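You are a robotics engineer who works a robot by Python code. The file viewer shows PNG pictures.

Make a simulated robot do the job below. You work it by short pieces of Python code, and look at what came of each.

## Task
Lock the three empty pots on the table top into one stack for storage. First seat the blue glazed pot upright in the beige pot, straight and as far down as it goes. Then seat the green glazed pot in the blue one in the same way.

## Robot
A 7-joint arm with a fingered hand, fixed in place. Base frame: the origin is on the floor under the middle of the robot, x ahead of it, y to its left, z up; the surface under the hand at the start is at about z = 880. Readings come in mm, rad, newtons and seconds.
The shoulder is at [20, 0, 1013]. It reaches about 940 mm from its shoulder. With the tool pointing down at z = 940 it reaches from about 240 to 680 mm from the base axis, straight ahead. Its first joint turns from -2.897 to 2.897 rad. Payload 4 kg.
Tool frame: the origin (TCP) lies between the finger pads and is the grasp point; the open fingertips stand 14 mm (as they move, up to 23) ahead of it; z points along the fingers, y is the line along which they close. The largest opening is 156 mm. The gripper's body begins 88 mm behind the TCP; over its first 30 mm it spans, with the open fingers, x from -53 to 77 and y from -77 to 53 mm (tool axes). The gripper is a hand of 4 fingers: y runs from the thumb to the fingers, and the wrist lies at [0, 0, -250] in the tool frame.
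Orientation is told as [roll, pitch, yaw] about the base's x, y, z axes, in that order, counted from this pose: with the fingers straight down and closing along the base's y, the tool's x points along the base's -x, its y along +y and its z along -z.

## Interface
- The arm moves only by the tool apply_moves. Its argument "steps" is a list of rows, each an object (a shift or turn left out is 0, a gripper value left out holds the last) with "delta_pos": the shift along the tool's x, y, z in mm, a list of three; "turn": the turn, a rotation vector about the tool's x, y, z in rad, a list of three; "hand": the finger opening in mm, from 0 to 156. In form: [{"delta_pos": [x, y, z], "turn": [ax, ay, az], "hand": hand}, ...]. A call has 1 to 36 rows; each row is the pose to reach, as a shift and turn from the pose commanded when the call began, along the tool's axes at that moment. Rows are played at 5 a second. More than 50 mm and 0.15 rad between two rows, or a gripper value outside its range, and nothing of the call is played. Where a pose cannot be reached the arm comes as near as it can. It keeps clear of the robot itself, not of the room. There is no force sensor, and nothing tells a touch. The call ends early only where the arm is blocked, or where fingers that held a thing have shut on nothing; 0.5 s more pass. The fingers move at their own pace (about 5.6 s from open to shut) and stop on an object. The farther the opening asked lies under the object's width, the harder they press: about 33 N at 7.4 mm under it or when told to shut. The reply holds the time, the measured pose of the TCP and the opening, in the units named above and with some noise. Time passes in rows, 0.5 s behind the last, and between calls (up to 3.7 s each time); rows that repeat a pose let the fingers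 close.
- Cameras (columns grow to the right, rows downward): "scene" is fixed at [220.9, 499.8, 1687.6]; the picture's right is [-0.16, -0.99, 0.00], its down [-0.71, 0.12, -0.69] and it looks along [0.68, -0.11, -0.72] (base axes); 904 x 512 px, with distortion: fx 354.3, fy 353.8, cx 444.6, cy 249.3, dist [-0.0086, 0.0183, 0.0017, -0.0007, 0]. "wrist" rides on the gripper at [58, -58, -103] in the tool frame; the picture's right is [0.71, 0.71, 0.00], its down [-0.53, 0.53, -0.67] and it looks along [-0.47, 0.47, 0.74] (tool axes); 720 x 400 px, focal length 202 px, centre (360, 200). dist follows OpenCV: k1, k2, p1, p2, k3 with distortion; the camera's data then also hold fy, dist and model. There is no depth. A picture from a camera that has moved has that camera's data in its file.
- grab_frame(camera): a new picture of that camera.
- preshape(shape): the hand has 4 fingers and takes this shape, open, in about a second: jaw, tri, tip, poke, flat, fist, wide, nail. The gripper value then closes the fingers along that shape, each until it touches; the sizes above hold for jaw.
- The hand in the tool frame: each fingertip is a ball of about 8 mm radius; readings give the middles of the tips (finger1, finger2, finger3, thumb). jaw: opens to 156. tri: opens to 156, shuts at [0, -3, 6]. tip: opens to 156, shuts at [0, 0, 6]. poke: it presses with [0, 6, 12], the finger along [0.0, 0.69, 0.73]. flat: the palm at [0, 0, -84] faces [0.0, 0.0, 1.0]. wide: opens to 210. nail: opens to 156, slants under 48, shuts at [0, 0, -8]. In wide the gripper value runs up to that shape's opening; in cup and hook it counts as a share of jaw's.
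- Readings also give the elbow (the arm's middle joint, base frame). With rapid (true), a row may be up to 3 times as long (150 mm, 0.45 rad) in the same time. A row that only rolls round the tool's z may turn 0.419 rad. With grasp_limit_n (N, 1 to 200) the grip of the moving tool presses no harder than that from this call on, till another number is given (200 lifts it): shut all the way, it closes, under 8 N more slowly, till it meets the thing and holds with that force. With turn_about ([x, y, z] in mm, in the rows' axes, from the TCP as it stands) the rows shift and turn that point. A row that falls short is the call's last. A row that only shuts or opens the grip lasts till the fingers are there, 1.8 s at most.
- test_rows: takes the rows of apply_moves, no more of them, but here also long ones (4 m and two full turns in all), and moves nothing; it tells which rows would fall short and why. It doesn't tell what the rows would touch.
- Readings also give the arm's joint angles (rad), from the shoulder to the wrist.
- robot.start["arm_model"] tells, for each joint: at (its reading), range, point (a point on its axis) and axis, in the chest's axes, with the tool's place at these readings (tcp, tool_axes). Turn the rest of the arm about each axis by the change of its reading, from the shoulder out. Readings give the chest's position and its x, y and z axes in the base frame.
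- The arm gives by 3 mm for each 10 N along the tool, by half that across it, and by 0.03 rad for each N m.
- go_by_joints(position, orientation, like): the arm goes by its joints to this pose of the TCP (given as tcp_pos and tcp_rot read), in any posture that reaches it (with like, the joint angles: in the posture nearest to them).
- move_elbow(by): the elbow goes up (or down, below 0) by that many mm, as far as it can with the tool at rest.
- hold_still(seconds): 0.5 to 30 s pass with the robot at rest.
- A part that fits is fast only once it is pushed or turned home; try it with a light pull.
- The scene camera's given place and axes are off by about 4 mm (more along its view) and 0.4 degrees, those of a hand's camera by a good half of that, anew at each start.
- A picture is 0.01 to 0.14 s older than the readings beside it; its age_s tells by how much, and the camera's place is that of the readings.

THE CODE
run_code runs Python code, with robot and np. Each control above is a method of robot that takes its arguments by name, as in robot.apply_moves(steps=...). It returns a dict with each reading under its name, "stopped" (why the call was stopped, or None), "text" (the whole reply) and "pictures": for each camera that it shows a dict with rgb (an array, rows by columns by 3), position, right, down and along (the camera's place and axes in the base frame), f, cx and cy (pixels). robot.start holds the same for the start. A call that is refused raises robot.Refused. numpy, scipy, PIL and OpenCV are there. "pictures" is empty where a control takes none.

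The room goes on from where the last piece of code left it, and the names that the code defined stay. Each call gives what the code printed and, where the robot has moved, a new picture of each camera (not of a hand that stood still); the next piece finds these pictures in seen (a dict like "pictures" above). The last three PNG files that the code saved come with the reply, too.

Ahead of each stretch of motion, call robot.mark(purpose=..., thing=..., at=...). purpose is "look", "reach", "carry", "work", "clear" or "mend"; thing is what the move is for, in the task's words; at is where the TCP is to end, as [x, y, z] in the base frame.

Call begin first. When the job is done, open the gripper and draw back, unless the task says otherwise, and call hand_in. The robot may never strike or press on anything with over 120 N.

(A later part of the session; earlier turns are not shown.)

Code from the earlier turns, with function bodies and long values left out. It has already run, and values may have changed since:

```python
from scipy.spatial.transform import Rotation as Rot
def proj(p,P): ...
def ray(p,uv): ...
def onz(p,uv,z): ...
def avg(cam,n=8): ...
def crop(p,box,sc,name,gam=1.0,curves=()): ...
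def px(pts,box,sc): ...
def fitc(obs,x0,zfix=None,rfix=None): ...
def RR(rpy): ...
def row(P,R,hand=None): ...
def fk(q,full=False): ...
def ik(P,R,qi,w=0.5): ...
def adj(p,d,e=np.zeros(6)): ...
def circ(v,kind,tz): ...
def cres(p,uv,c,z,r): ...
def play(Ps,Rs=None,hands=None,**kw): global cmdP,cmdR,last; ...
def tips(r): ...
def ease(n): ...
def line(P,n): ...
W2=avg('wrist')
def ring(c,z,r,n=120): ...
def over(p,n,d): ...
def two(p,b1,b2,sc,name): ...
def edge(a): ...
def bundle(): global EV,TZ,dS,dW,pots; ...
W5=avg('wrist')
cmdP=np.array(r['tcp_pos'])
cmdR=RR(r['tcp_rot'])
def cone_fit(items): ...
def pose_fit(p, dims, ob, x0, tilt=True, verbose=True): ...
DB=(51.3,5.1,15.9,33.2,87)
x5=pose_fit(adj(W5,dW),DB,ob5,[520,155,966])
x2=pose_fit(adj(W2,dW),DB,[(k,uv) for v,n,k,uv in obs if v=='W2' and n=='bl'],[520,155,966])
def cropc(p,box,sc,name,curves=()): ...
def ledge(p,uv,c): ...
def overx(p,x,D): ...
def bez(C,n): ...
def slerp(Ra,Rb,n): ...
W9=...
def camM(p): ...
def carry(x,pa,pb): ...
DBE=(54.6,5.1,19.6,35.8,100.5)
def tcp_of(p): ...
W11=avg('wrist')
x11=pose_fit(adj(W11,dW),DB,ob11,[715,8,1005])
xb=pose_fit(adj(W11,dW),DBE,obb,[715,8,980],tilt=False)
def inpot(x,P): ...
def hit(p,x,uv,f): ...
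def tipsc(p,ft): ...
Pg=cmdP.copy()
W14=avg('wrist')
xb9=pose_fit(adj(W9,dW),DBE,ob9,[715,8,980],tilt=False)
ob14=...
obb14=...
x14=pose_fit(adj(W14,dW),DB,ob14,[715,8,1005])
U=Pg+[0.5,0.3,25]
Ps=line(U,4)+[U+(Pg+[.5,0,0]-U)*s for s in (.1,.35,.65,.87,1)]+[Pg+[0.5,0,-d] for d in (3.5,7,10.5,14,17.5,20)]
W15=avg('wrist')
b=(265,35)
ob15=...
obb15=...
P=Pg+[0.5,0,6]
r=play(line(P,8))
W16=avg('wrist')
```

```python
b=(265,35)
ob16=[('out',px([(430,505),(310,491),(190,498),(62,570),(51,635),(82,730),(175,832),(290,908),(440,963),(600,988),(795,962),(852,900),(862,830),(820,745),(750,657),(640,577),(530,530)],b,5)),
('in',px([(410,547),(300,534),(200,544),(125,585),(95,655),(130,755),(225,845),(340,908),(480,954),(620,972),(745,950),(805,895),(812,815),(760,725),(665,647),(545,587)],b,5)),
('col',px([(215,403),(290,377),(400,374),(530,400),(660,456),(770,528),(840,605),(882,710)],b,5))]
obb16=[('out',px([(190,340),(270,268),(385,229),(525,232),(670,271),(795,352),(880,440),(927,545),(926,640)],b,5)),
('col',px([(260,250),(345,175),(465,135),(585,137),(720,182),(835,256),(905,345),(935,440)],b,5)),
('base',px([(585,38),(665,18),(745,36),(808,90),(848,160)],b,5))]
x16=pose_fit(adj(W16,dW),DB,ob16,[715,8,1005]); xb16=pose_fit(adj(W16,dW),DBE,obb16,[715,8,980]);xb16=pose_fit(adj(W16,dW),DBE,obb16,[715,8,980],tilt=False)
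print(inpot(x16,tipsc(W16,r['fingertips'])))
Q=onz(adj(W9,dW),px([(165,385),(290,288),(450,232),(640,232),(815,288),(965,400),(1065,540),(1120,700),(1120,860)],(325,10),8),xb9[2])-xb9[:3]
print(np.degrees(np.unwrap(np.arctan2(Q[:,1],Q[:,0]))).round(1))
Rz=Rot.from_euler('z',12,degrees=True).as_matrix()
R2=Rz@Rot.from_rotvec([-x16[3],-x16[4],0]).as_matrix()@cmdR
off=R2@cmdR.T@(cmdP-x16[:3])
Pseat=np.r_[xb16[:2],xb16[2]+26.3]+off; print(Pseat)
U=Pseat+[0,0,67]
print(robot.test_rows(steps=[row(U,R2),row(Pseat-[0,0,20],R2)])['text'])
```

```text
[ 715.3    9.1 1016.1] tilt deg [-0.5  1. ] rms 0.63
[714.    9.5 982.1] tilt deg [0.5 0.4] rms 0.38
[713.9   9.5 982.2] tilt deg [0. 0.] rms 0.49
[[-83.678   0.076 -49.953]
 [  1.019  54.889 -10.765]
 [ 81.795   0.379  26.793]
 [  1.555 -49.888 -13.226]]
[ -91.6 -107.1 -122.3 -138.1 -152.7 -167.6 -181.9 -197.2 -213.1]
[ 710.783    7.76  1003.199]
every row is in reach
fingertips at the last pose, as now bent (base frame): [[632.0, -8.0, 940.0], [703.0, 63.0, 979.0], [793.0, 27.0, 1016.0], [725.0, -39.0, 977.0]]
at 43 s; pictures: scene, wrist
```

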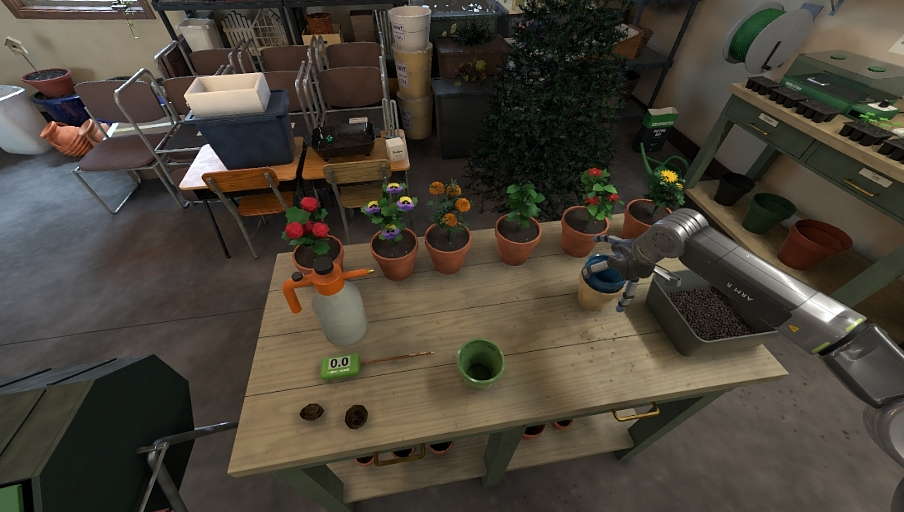

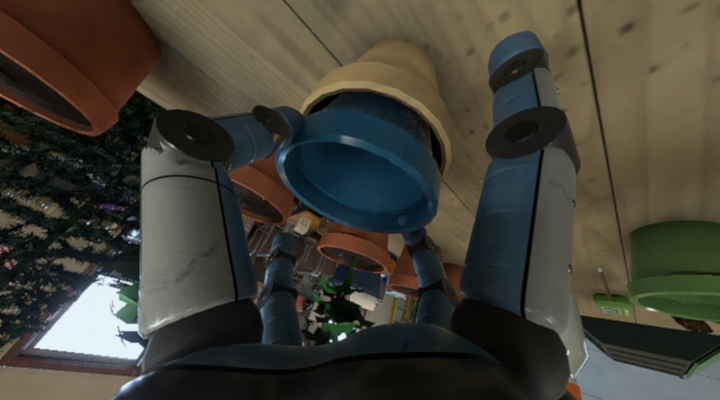

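```python
Rz=Rot.from_euler('z',10,degrees=True).as_matrix()
R2=Rz@Rot.from_rotvec([-x16[3],-x16[4]*.5,0]).as_matrix()@cmdR
off=R2@cmdR.T@(cmdP-x16[:3])
Pseat=np.r_[xb16[:2],xb16[2]+26.3]+off; U=Pseat+[0,0,66]
robot.mark(purpose='work',thing='blue glazed pot',at=Pseat.round().tolist())
up=line(U,7); Ru=slerp(cmdR,R2,7)
dn=[Pseat+[0,0,z] for z in (62,52,39,26,15,7,2,-2,-6,-10,-14,-17,-20)]
r=play(up+dn,Ru+[R2]*len(dn))
W17=avg('wrist'); print(tcp_of(W17))
crop(W17,(265,35,475,245),5,'a.png',.6)
```

```text
time_s: 47.3
tcp_pos: [710.8, 8.2, 994.3]
tcp_rot: [0.002, -0.446, 0.19]
grip_width: 102.5
shape: tip
fingertips: [[92.4, 0.3, 4.4], [-4.2, 55.5, 5.7], [-90.0, 0.0, 5.0], [-0.2, -50.0, 6.6]]
joint angles: [0.595, 0.881, 1.124, 1.141, 2.288, -1.094, 1.768]
elbow: [256.9, -118.7, 1208.2]
joints allow a turn about the tool's z of: [1.396, -4.887]
chest position: [-0.9, -1.0, 1013.0]
chest axes: [[1.0, 0.0, 0.0005], [0.0, 1.0, 0.0], [-0.0005, 0.0, 1.0]]
cmd [710.7   7.9 983.2]
tips base [[630.7, -6.9, 950.5], [706.4, 63.9, 991.1], [792.7, 24.0, 1028.6], [723.3, -40.3, 988.3]]
[710.81   10.54  995.655]
at 47 s; pictures: scene, wrist, a.png
```

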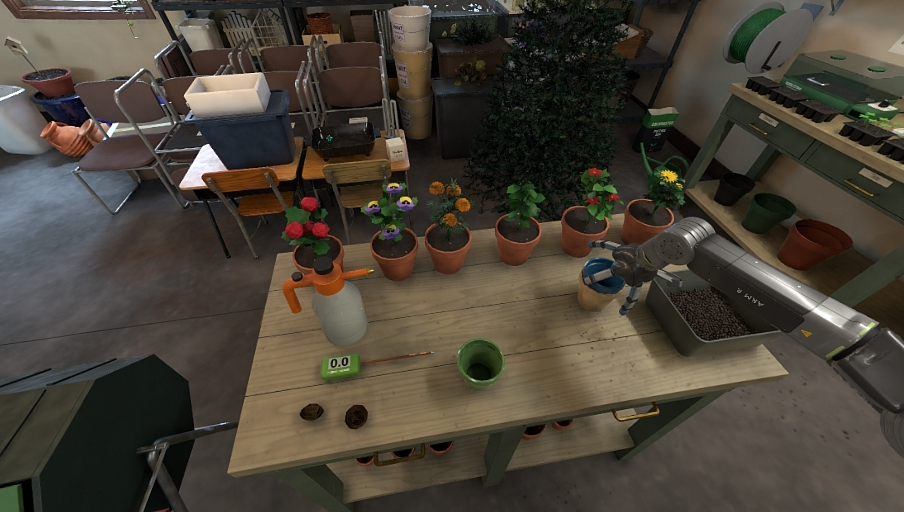

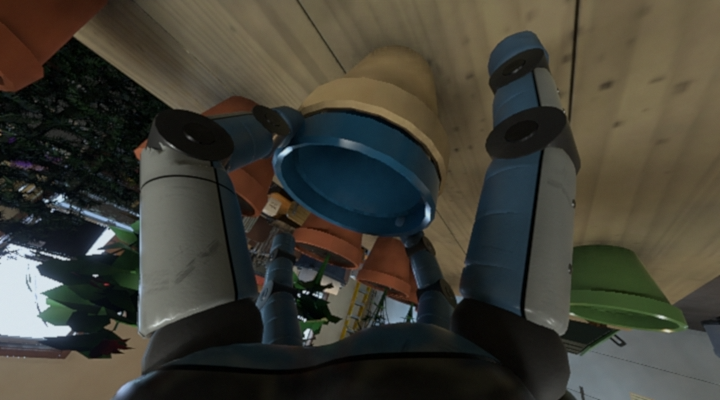

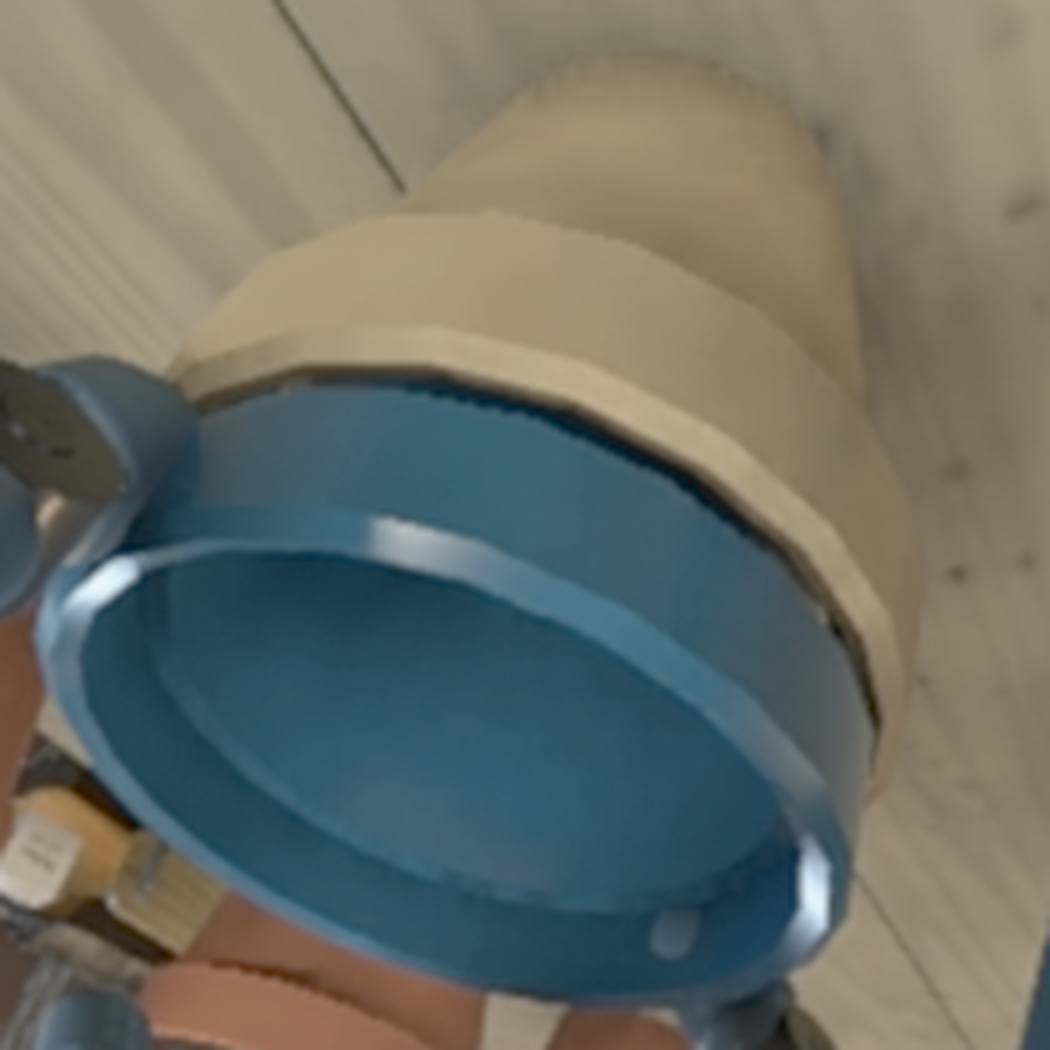

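```python
b=(265,35)
ob17=[('out',px([(400,518),(290,506),(170,510),(50,578),(36,640),(65,735),(160,842),(280,925),(430,980),(590,1002),(785,975),(840,915),(850,845),(810,765),(735,675),(630,600),(520,550)],b,5)),
('in',px([(400,565),(290,549),(180,558),(112,595),(80,662),(115,768),(210,860),(330,925),(470,970),(610,986),(730,965),(792,910),(798,830),(745,742),(650,665),(530,603)],b,5)),
('col',px([(210,412),(290,388),(390,388),(520,414),(650,472),(760,548),(828,625),(872,730)],b,5))]
obb17=[('out',px([(200,360),(300,326),(440,325),(590,358),(730,432),(825,515),(885,610),(908,700)],b,5)),
('col',px([(275,253),(380,215),(500,212),(630,243),(760,308),(845,385),(900,480)],b,5)),
('base',px([(570,70),(650,51),(730,68),(795,118),(838,190)],b,5))]
x17=pose_fit(adj(W17,dW),DB,ob17,[715,8,1005]); xb17=pose_fit(adj(W17,dW),DBE,obb17,[715,8,980]);xb17=pose_fit(adj(W17,dW),DBE,obb17,[715,8,980],tilt=False)
print(inpot(x17,tipsc(W17,r['fingertips']))); print(inpot(xb17,tipsc(W17,r['fingertips'])))
```

```text
[ 713.8    9.8 1004.2] tilt deg [ 0.1 -1.1] rms 0.59
[714.2  10.9 980.7] tilt deg [0.2 0.3] rms 0.36
[714.   10.8 981. ] tilt deg [0. 0.] rms 0.38
[[-83.696 -14.956 -51.646]
 [ -7.217  55.714 -12.443]
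 [ 79.556  15.656  23.735]
 [  9.361 -48.522 -15.257]]
[[-82.91  -15.862 -30.136]
 [ -7.228  54.723  10.731]
 [ 78.809  14.586  48.545]
 [  9.405 -49.507   8.027]]
at 47 s; pictures: none, as the robot has not moved
```

```python
P=Pseat+[0,0,1]
robot.mark(purpose='work',thing='blue glazed pot',at=P.round().tolist())
r=play(line(P,7))
W18=avg('wrist'); S18=avg('scene'); print(tcp_of(W18))
crop(W18,(265,35,475,245),5,'a.png',.6)
```

```text
time_s: 49.1
tcp_pos: [712.4, 8.3, 1002.6]
tcp_rot: [0.009, -0.427, 0.184]
grip_width: 103.3
shape: tip
fingertips: [[92.4, 0.3, 4.4], [-1.6, 54.6, 5.0], [-90.0, 0.0, 5.0], [-0.2, -50.0, 6.6]]
joint angles: [0.571, 0.89, 1.122, 1.086, 2.3, -1.145, 1.752]
elbow: [262.7, -112.2, 1207.2]
joints allow a turn about the tool's z of: [1.396, -4.887]
chest position: [-0.4, -1.0, 1013.0]
chest axes: [[1.0, 0.0, -0.0001], [0.0, 1.0, 0.0], [0.0001, 0.0, 1.0]]
cmd [ 710.7    7.9 1004.2]
tips base [[631.4, -6.4, 960.3], [705.7, 62.6, 999.2], [795.0, 23.7, 1035.3], [724.6, -40.2, 996.3]]
[ 712.659    9.792 1003.143]
at 49 s; pictures: scene, wrist, a.png
```

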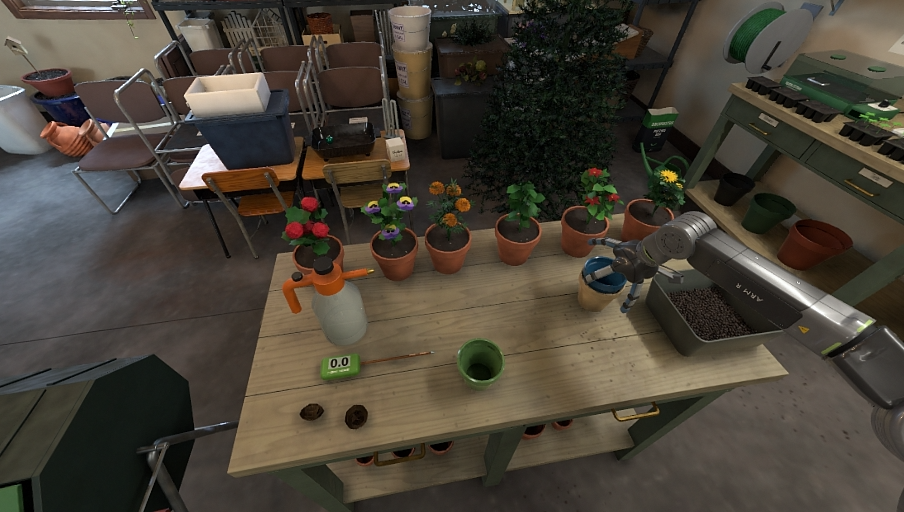

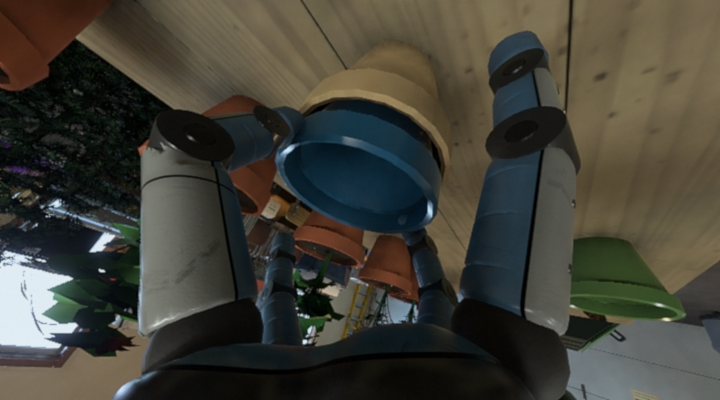

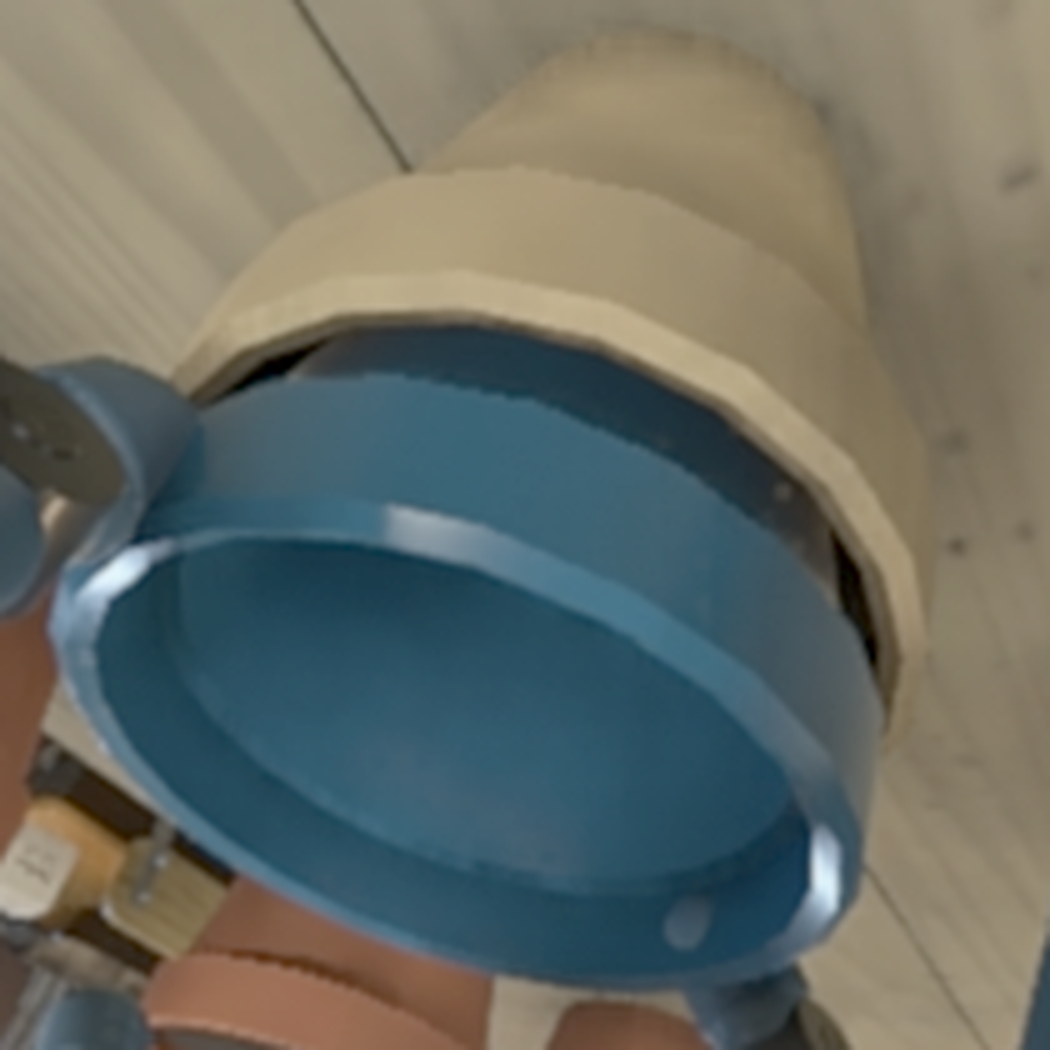

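```python
P=Pseat+[0,0,-5.5]
robot.mark(purpose='work',thing='blue glazed pot',at=P.round().tolist())
r=play(line(P,3)+[P]*3,hands=[None,None,None,90,95,103])
W19=avg('wrist'); print(tcp_of(W19))
crop(W19,(265,35,475,245),5,'a.png',.6)
```

```text
time_s: 51.1
tcp_pos: [712.3, 9.6, 997.0]
tcp_rot: [0.011, -0.43, 0.184]
grip_width: 93.7
shape: tip
fingertips: [[105.7, -0.5, -3.8], [0.1, 48.9, 6.1], [-105.5, -0.1, -3.9], [-0.4, -58.0, 5.9]]
joint angles: [0.576, 0.89, 1.119, 1.105, 2.297, -1.127, 1.759]
elbow: [259.6, -114.1, 1204.8]
joints allow a turn about the tool's z of: [1.396, -4.887]
chest position: [-0.5, -1.0, 1013.0]
chest axes: [[1.0, 0.0, 0.0], [0.0, 1.0, 0.0], [0.0, 0.0, 1.0]]
cmd [710.7   7.9 997.7]
tips base [[616.4, -8.8, 956.4], [705.5, 58.1, 991.9], [805.0, 26.7, 1044.5], [725.9, -46.8, 991.2]]
[711.627  10.656 997.712]
at 51 s; pictures: scene, wrist, a.png
```

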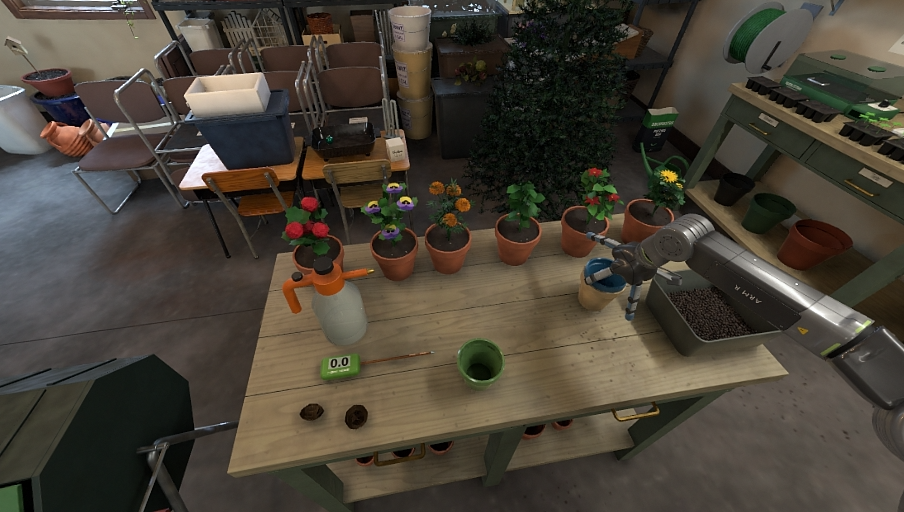

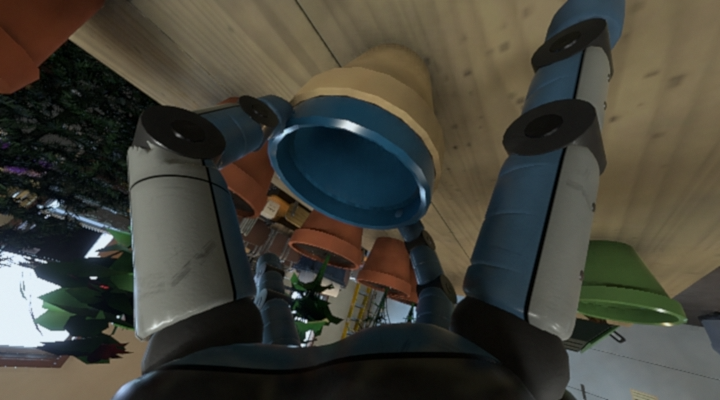

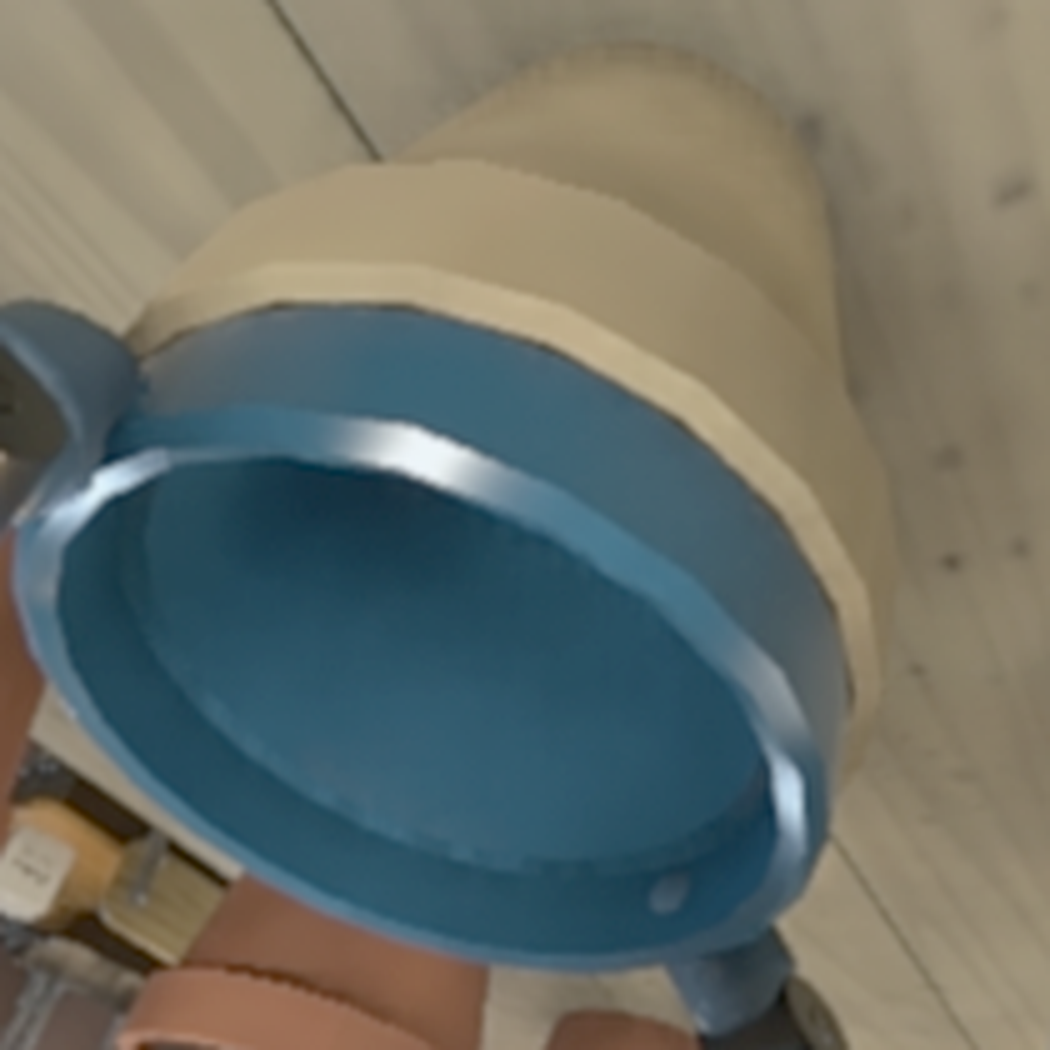

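```python
b=(265,35)
ob19=[('out',px([(400,422),(270,406),(150,410),(20,525),(12,580),(40,680),(130,790),(260,882),(410,945),(570,970),(765,930),(812,870),(822,790),(785,680),(690,570),(530,475)],b,5)),
('in',px([(380,470),(270,457),(170,467),(95,510),(58,585),(85,690),(180,805),(300,880),(450,935),(590,952),(700,930),(765,875),(772,780),(720,675),(620,585),(510,520)],b,5)),
('col',px([(180,340),(280,307),(400,310),(540,345),(670,415),(770,510),(830,610)],b,5))]
obb19=[('out',px([(170,300),(275,262),(415,266),(565,308),(705,388),(805,480),(862,580),(882,680)],b,5)),
('col',px([(245,205),(350,167),(475,162),(610,198),(735,268),(830,365),(885,470)],b,5)),
('base',px([(555,62),(630,42),(710,58),(775,105),(820,175)],b,5))]
x19=pose_fit(adj(W19,dW),DB,ob19,[715,8,1005]); xb19=pose_fit(adj(W19,dW),DBE,obb19,[715,8,980])
print(inpot(x19,tipsc(W19,r['fingertips']))); print(inpot(xb19,tipsc(W19,r['fingertips'])))
W19b=avg('wrist',3); S19=avg('scene')
crop(W19b,(225,35,475,255),5,'a.png',.6,[proj(adj(W19b,dW),tipsc(W19b,r['fingertips']))])
crop(S19,(560,230,660,330),10,'b.png',.7)
```

```text
[ 715.8    3.9 1001.6] tilt deg [2.4 0. ] rms 0.59
[715.3   4.9 983.9] tilt deg [2.6 0.9] rms 0.36
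[[-99.791 -14.051 -44.689]
 [-10.56   54.216 -12.018]
 [ 88.794  24.919  42.048]
 [  9.644 -50.689  -8.09 ]]
[[-98.903 -14.494 -28.429]
 [-10.193  53.921   5.335]
 [ 88.344  24.853  60.997]
 [  9.979 -50.962   9.948]]
at 51 s; pictures: a.png, b.png
```

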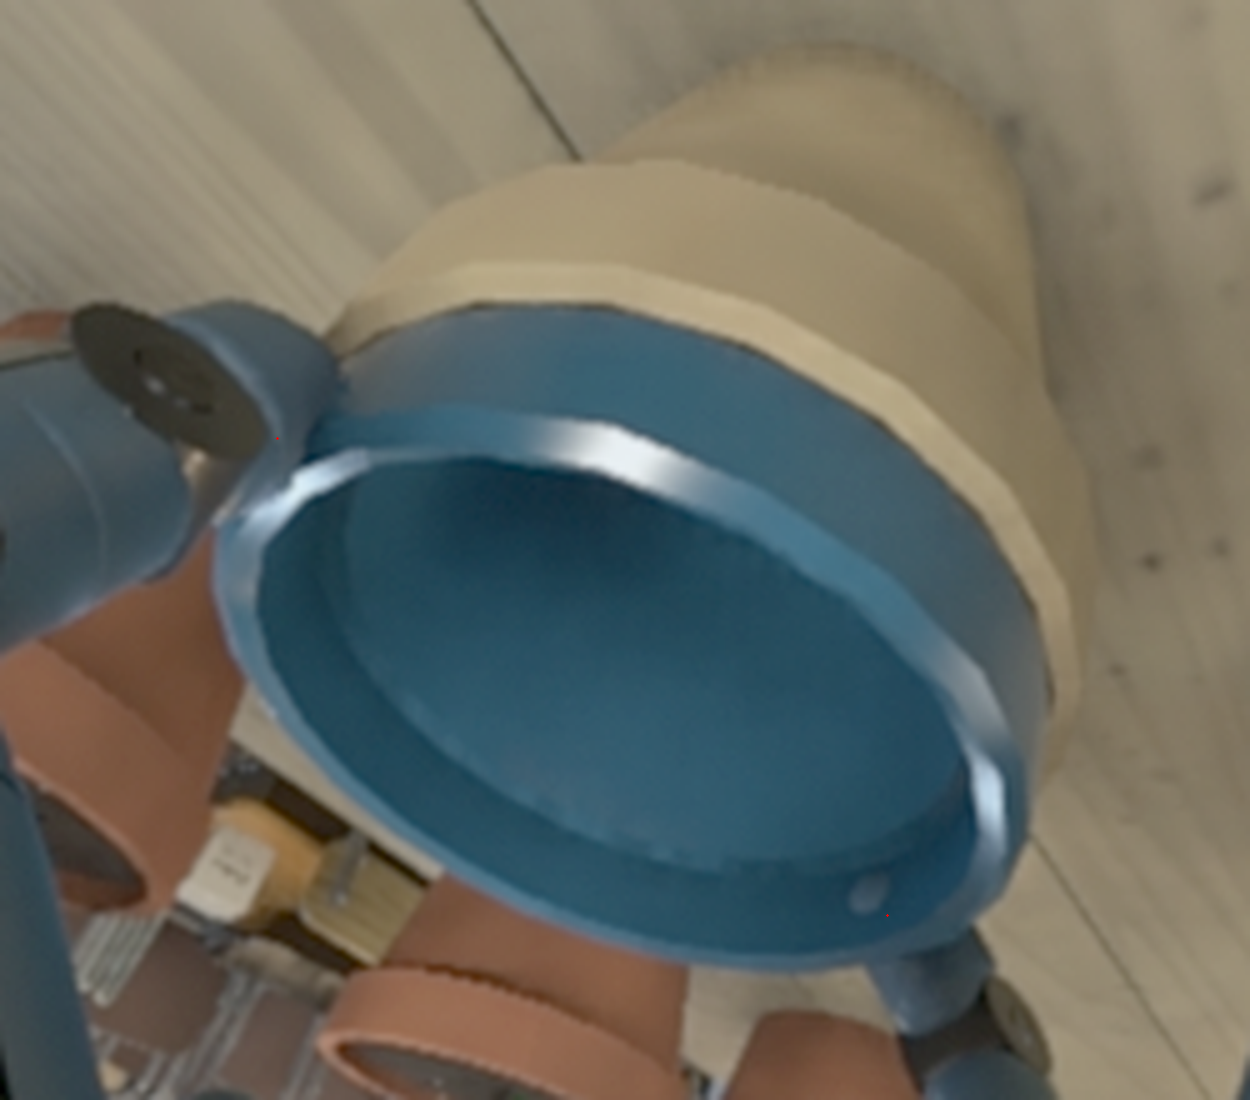

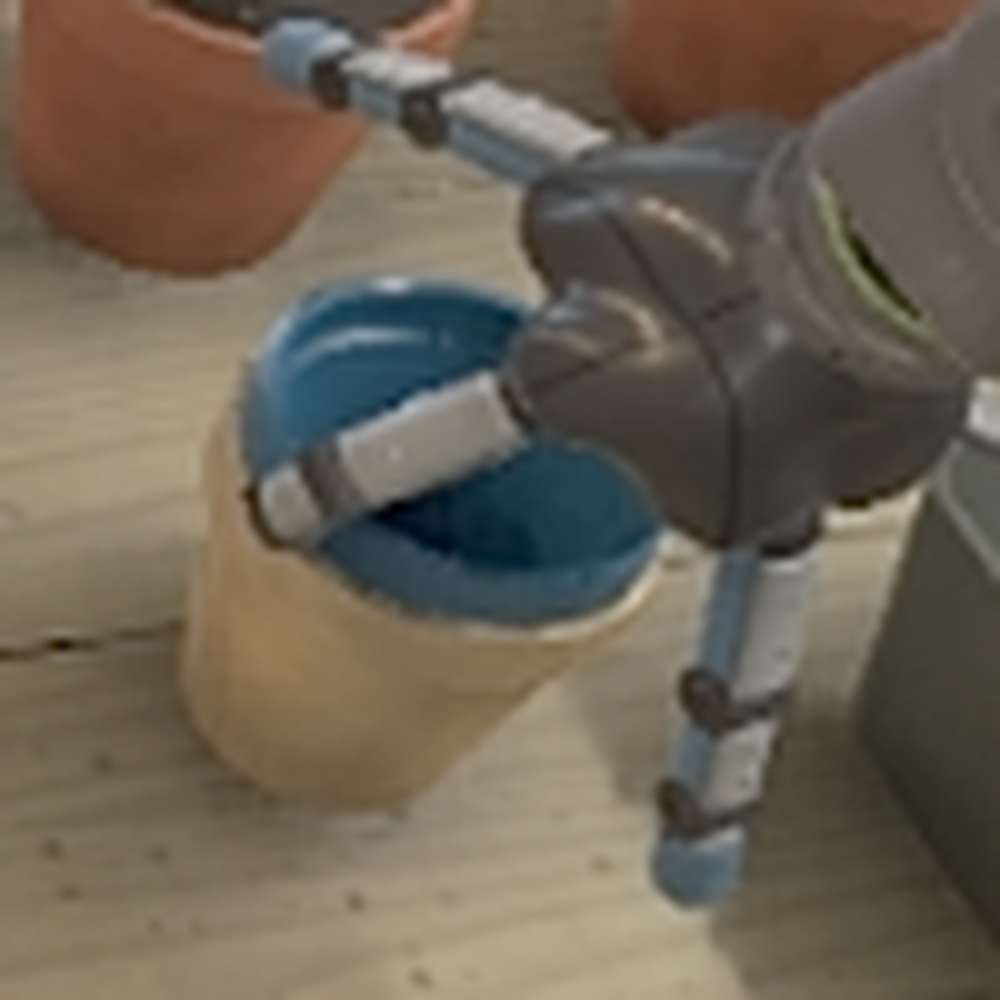

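```python
P=cmdP+[-0.5,2,0]
robot.mark(purpose='work',thing='blue glazed pot',at=P.round().tolist())
r=play([P,P],hands=[106,114])
W20=avg('wrist'); print(tcp_of(W20))
crop(W20,(265,35,475,245),5,'a.png',.6)
```

```text
time_s: 52.9
tcp_pos: [710.8, 11.5, 997.1]
tcp_rot: [0.01, -0.43, 0.184]
grip_width: 115.7
shape: tip
fingertips: [[114.2, 0.2, -11.1], [0.0, 64.7, 5.8], [-113.4, -0.3, -10.7], [-0.4, -64.5, 6.6]]
joint angles: [0.572, 0.888, 1.119, 1.107, 2.297, -1.129, 1.763]
elbow: [261.0, -111.7, 1205.7]
joints allow a turn about the tool's z of: [1.396, -4.887]
chest position: [-0.5, -1.0, 1013.0]
chest axes: [[1.0, 0.0, 0.0], [0.0, 1.0, 0.0], [0.0, 0.0, 1.0]]
cmd [710.2   9.9 997.7]
tips base [[604.2, -8.3, 959.6], [701.1, 75.6, 992.4], [807.8, 29.1, 1054.1], [725.9, -51.2, 990.7]]
[711.215  12.237 997.9  ]
at 53 s; pictures: scene, wrist, a.png
```

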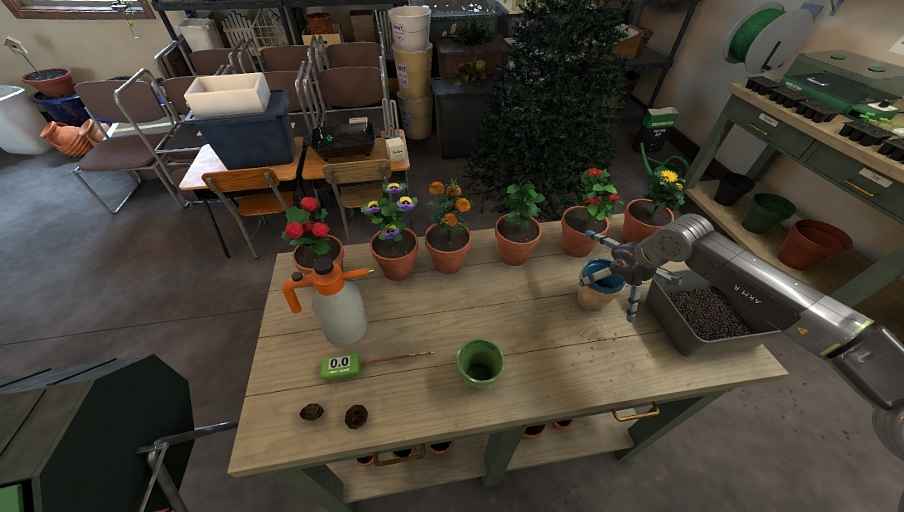

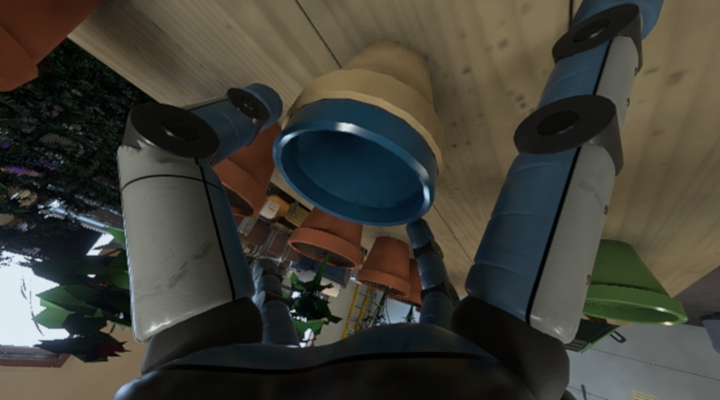

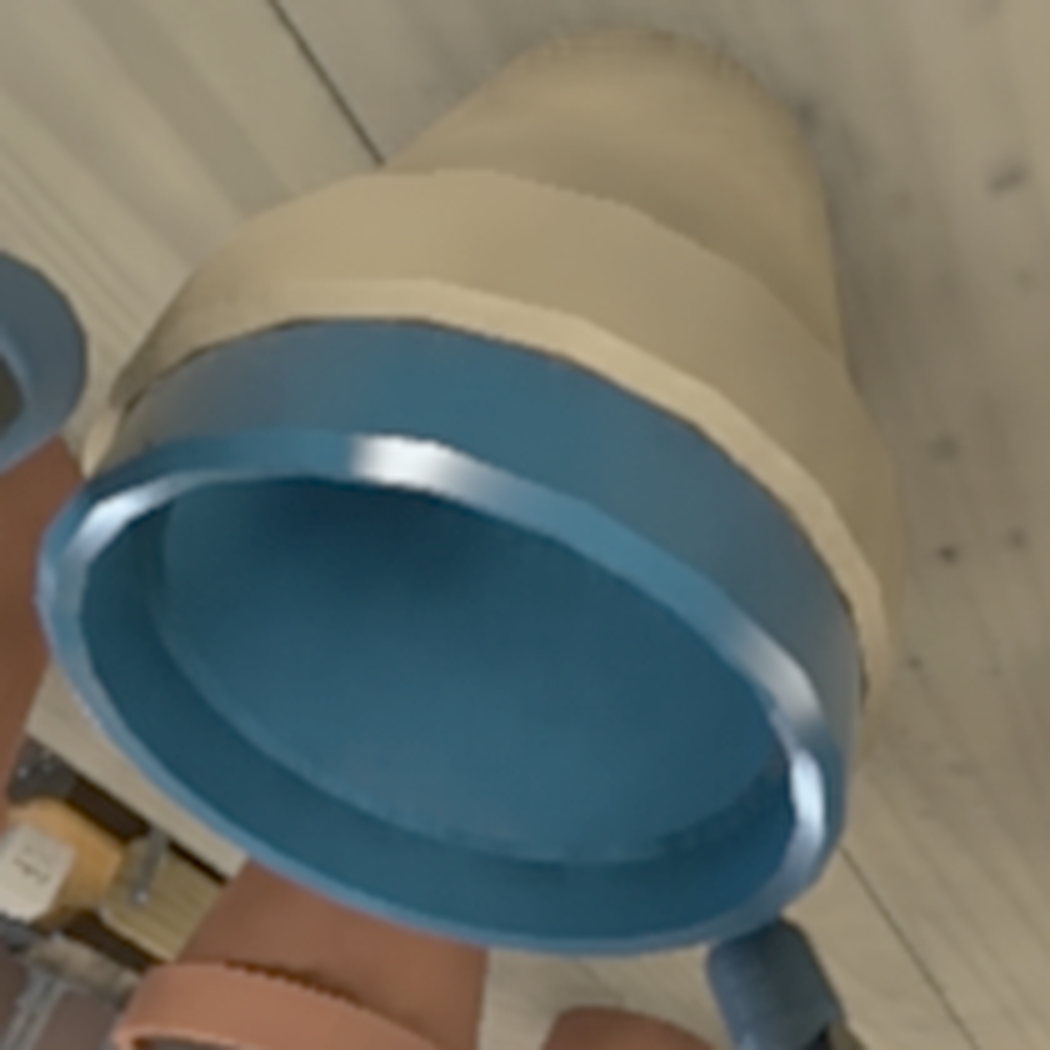

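```python
b=(265,35)
ob20=[('out',px([(425,440),(295,428),(180,440),(90,480),(45,535),(36,600),(65,690),(155,790),(280,880),(430,935),(590,955),(740,930),(830,855),(840,780),(810,680),(715,580),(555,487)],b,5)),
('in',px([(410,488),(295,477),(195,492),(118,535),(80,605),(108,705),(200,808),(320,880),(460,922),(600,937),(720,915),(785,860),(792,770),(740,675),(640,592),(530,532)],b,5)),
('col',px([(140,398),(200,355),(300,323),(420,323),(560,357),(690,425),(785,515),(848,615)],b,5))]
obb20=[('out',px([(85,440),(112,385),(190,320),(295,280),(435,278),(585,318),(720,395),(820,485),(878,585),(888,680)],b,5)),
('col',px([(255,217),(360,176),(485,169),(620,203),(745,272),(840,365),(893,475)],b,5)),
('base',px([(550,47),(625,28),(705,44),(772,92),(815,165)],b,5))]
x20=pose_fit(adj(W20,dW),DB,ob20,[715,8,1005]); xb20=pose_fit(adj(W20,dW),DBE,obb20,[715,8,980])
print(inpot(x20,tipsc(W20,r['fingertips']))); print(inpot(xb20,tipsc(W20,r['fingertips'])))
def yaws(p,x,pts,b=(265,35),sc=5):
    Q=onz(adj(p,dW),px(pts,b,sc),x[2])-x[:3]; a=np.degrees(np.unwrap(np.arctan2(Q[:,1],Q[:,0])))
    return a.round(1), round(np.degrees(np.angle(np.exp(1j*np.radians(a)*24).mean()))/24,1)
print('blue20',yaws(W20,x20,[(180,440),(295,428),(425,440),(575,495),(715,580)]))
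print('beige20',yaws(W20,xb20,[(190,320),(295,280),(435,278),(585,318),(720,395),(820,485),(878,585)]))
print('blue11',yaws(W11,x11,[(200,480),(320,475),(470,500),(630,580),(760,682)]))
print('beige11',yaws(W11,xb,[(380,283),(510,289),(660,340),(790,430),(880,530),(938,640)]))
print('blue2',yaws(W2,x2,[(210,392),(340,362),(490,360),(660,420),(820,500),(940,605)],(275,55),6))
print('blue5',yaws(W5,x5,[(360,305),(490,294),(650,325),(790,398),(910,500)],(295,35),6))
```

```text
[714.9   8.5 999.6] tilt deg [-0.2 -0.6] rms 0.57
[715.    8.7 981.3] tilt deg [0.2 0.3] rms 0.42
[[-110.423  -16.259  -38.986]
 [ -13.033   67.194   -6.765]
 [  94.16    20.315   53.813]
 [  11.469  -59.642   -9.113]]
[[-110.024  -16.739  -22.294]
 [ -13.15    66.947   10.868]
 [  93.071   20.506   73.462]
 [  11.38   -59.901    9.807]]
blue20 (array([-102.3, -116.5, -129.9, -144.8, -161. ]), np.float64(4.1))
beige20 (array([ -94.6, -109.6, -124.7, -139.6, -154.8, -169.4, -184.7]), np.float64(-4.6))
blue11 (array([-112.4, -127.1, -142.1, -158.2, -174.7]), np.float64(7.1))
beige11 (array([-121.3, -135.4, -150.9, -166.7, -181.8, -198.6]), np.float64(-1.6))
blue2 (array([-107.4, -122.2, -135.9, -150.6, -165.7, -181.1]), np.float64(-1.3))
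blue5 (array([-118.3, -131.3, -146.4, -161.1, -177.2]), np.float64(3.2))
at 53 s; pictures: none, as the robot has not moved
```

```python
def about(c,ang,P,R):
    M=Rot.from_euler('z',ang,degrees=True).as_matrix(); c=np.r_[c[:2],0]
    return M@(P-c)+c, M@R
R3=RR([-0.002,-0.428,0.184]); P=cmdP+[1.2,-1.3,1.0]
robot.mark(purpose='work',thing='blue glazed pot',at=(P-[0,0,3]).round().tolist())
r=play([P,P],[R3,R3],hands=[108,80],grasp_limit_n=16)
Pg=cmdP.copy()
W21=avg('wrist',4); print(tcp_of(W21))
crop(W21,(265,35,475,245),5,'a.png',.6)
```

```text
time_s: 54.7
tcp_pos: [712.6, 10.1, 997.5]
tcp_rot: [0.002, -0.423, 0.187]
grip_width: 89.7
shape: tip
fingertips: [[101.5, 0.4, 0.2], [0.4, 50.7, 5.7], [-101.3, 0.3, -0.9], [-0.3, -54.4, 5.5]]
joint angles: [0.564, 0.894, 1.114, 1.093, 2.293, -1.136, 1.759]
elbow: [263.4, -112.9, 1205.4]
joints allow a turn about the tool's z of: [1.396, -4.887]
chest position: [-0.5, -1.0, 1013.0]
chest axes: [[1.0, 0.0, 0.0], [0.0, 1.0, 0.0], [0.0, 0.0, 1.0]]
cmd [711.4   8.6 998.7]
tips base [[621.7, -6.7, 955.7], [705.1, 60.3, 992.2], [802.9, 27.5, 1039.9], [725.2, -42.9, 992.5]]
[713.355  10.809 998.498]
at 55 s; pictures: scene, wrist, a.png
```

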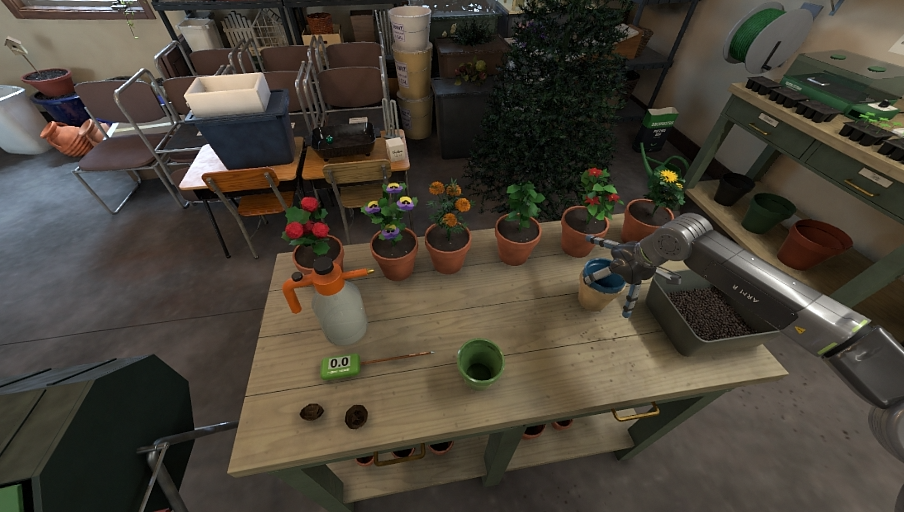

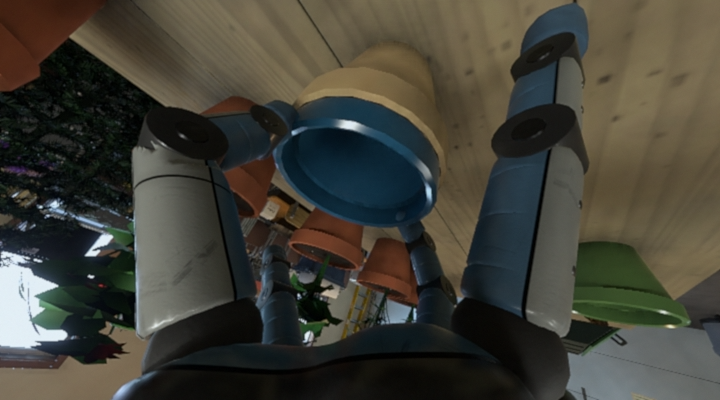

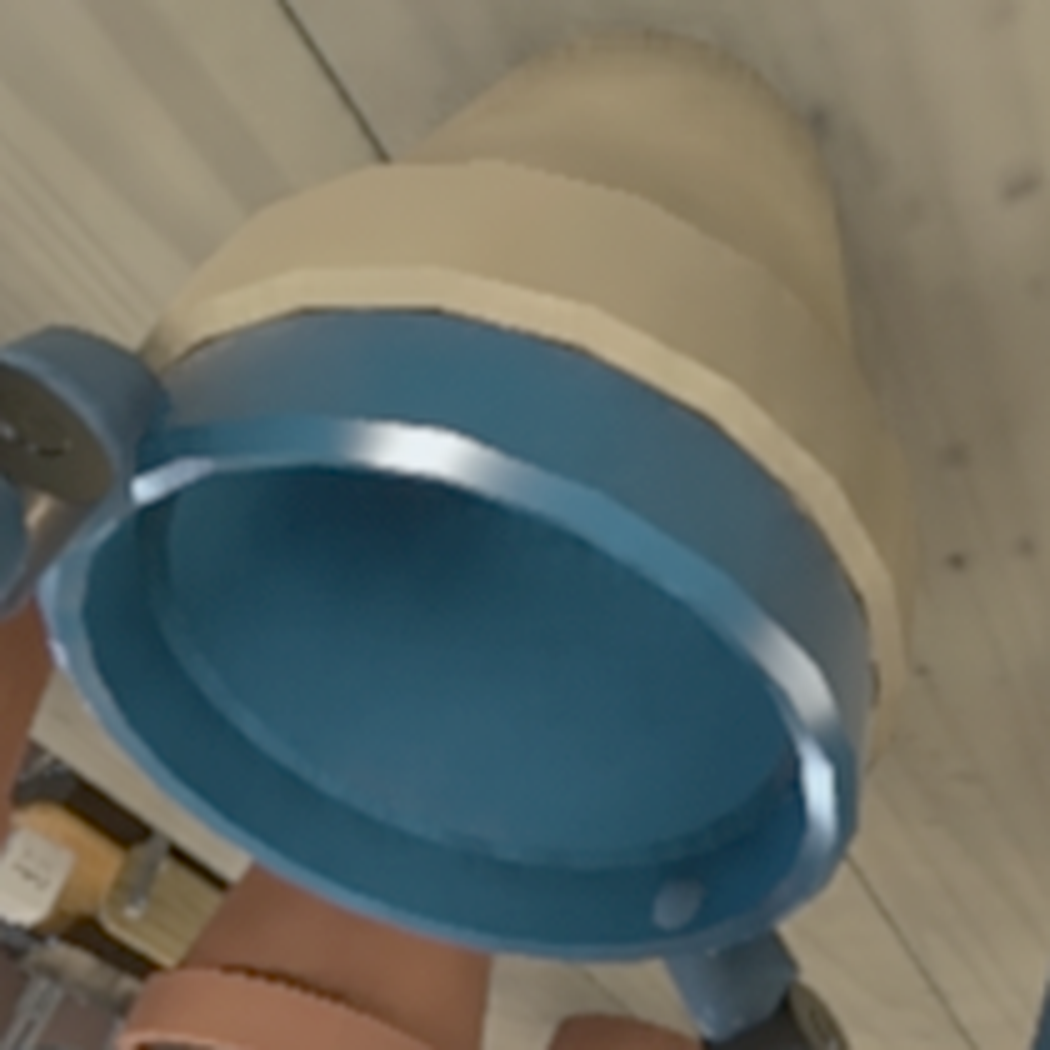

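```python
P,R4=about([715,8.6],6.3,Pg+[-0.4,1.8,4],cmdR)
robot.mark(purpose='work',thing='blue glazed pot',at=P.round().tolist())
A=cmdP.copy()
Rs=[cmdR]+slerp(cmdR,R4,4)
r=play([A+(P-A)*s for s in(.5,.85,1,1,1)],Rs)
W22=avg('wrist'); print(tcp_of(W22))
crop(W22,(265,35,475,245),5,'a.png',.6)
```

```text
time_s: 56.3
tcp_pos: [711.7, 11.4, 999.6]
tcp_rot: [-0.006, -0.425, 0.292]
grip_width: 99.7
shape: tip
fingertips: [[88.7, 0.0, 4.7], [1.1, 51.3, 6.1], [-90.4, -0.4, 3.7], [-0.3, -54.4, 5.5]]
joint angles: [0.585, 0.909, 1.15, 1.082, 2.306, -1.148, 1.637]
elbow: [258.6, -119.3, 1198.1]
joints allow a turn about the tool's z of: [1.571, -4.712]
chest position: [-0.4, -1.0, 1013.0]
chest axes: [[1.0, 0.0, -0.0001], [0.0, 1.0, 0.0], [0.0001, 0.0, 1.0]]
cmd [ 710.8    9.9 1002.7]
tips base [[636.2, -11.3, 958.7], [698.5, 61.0, 993.3], [792.2, 35.1, 1033.5], [729.7, -40.0, 995.0]]
[ 712.505   12.319 1001.346]
at 56 s; pictures: scene, wrist, a.png
```

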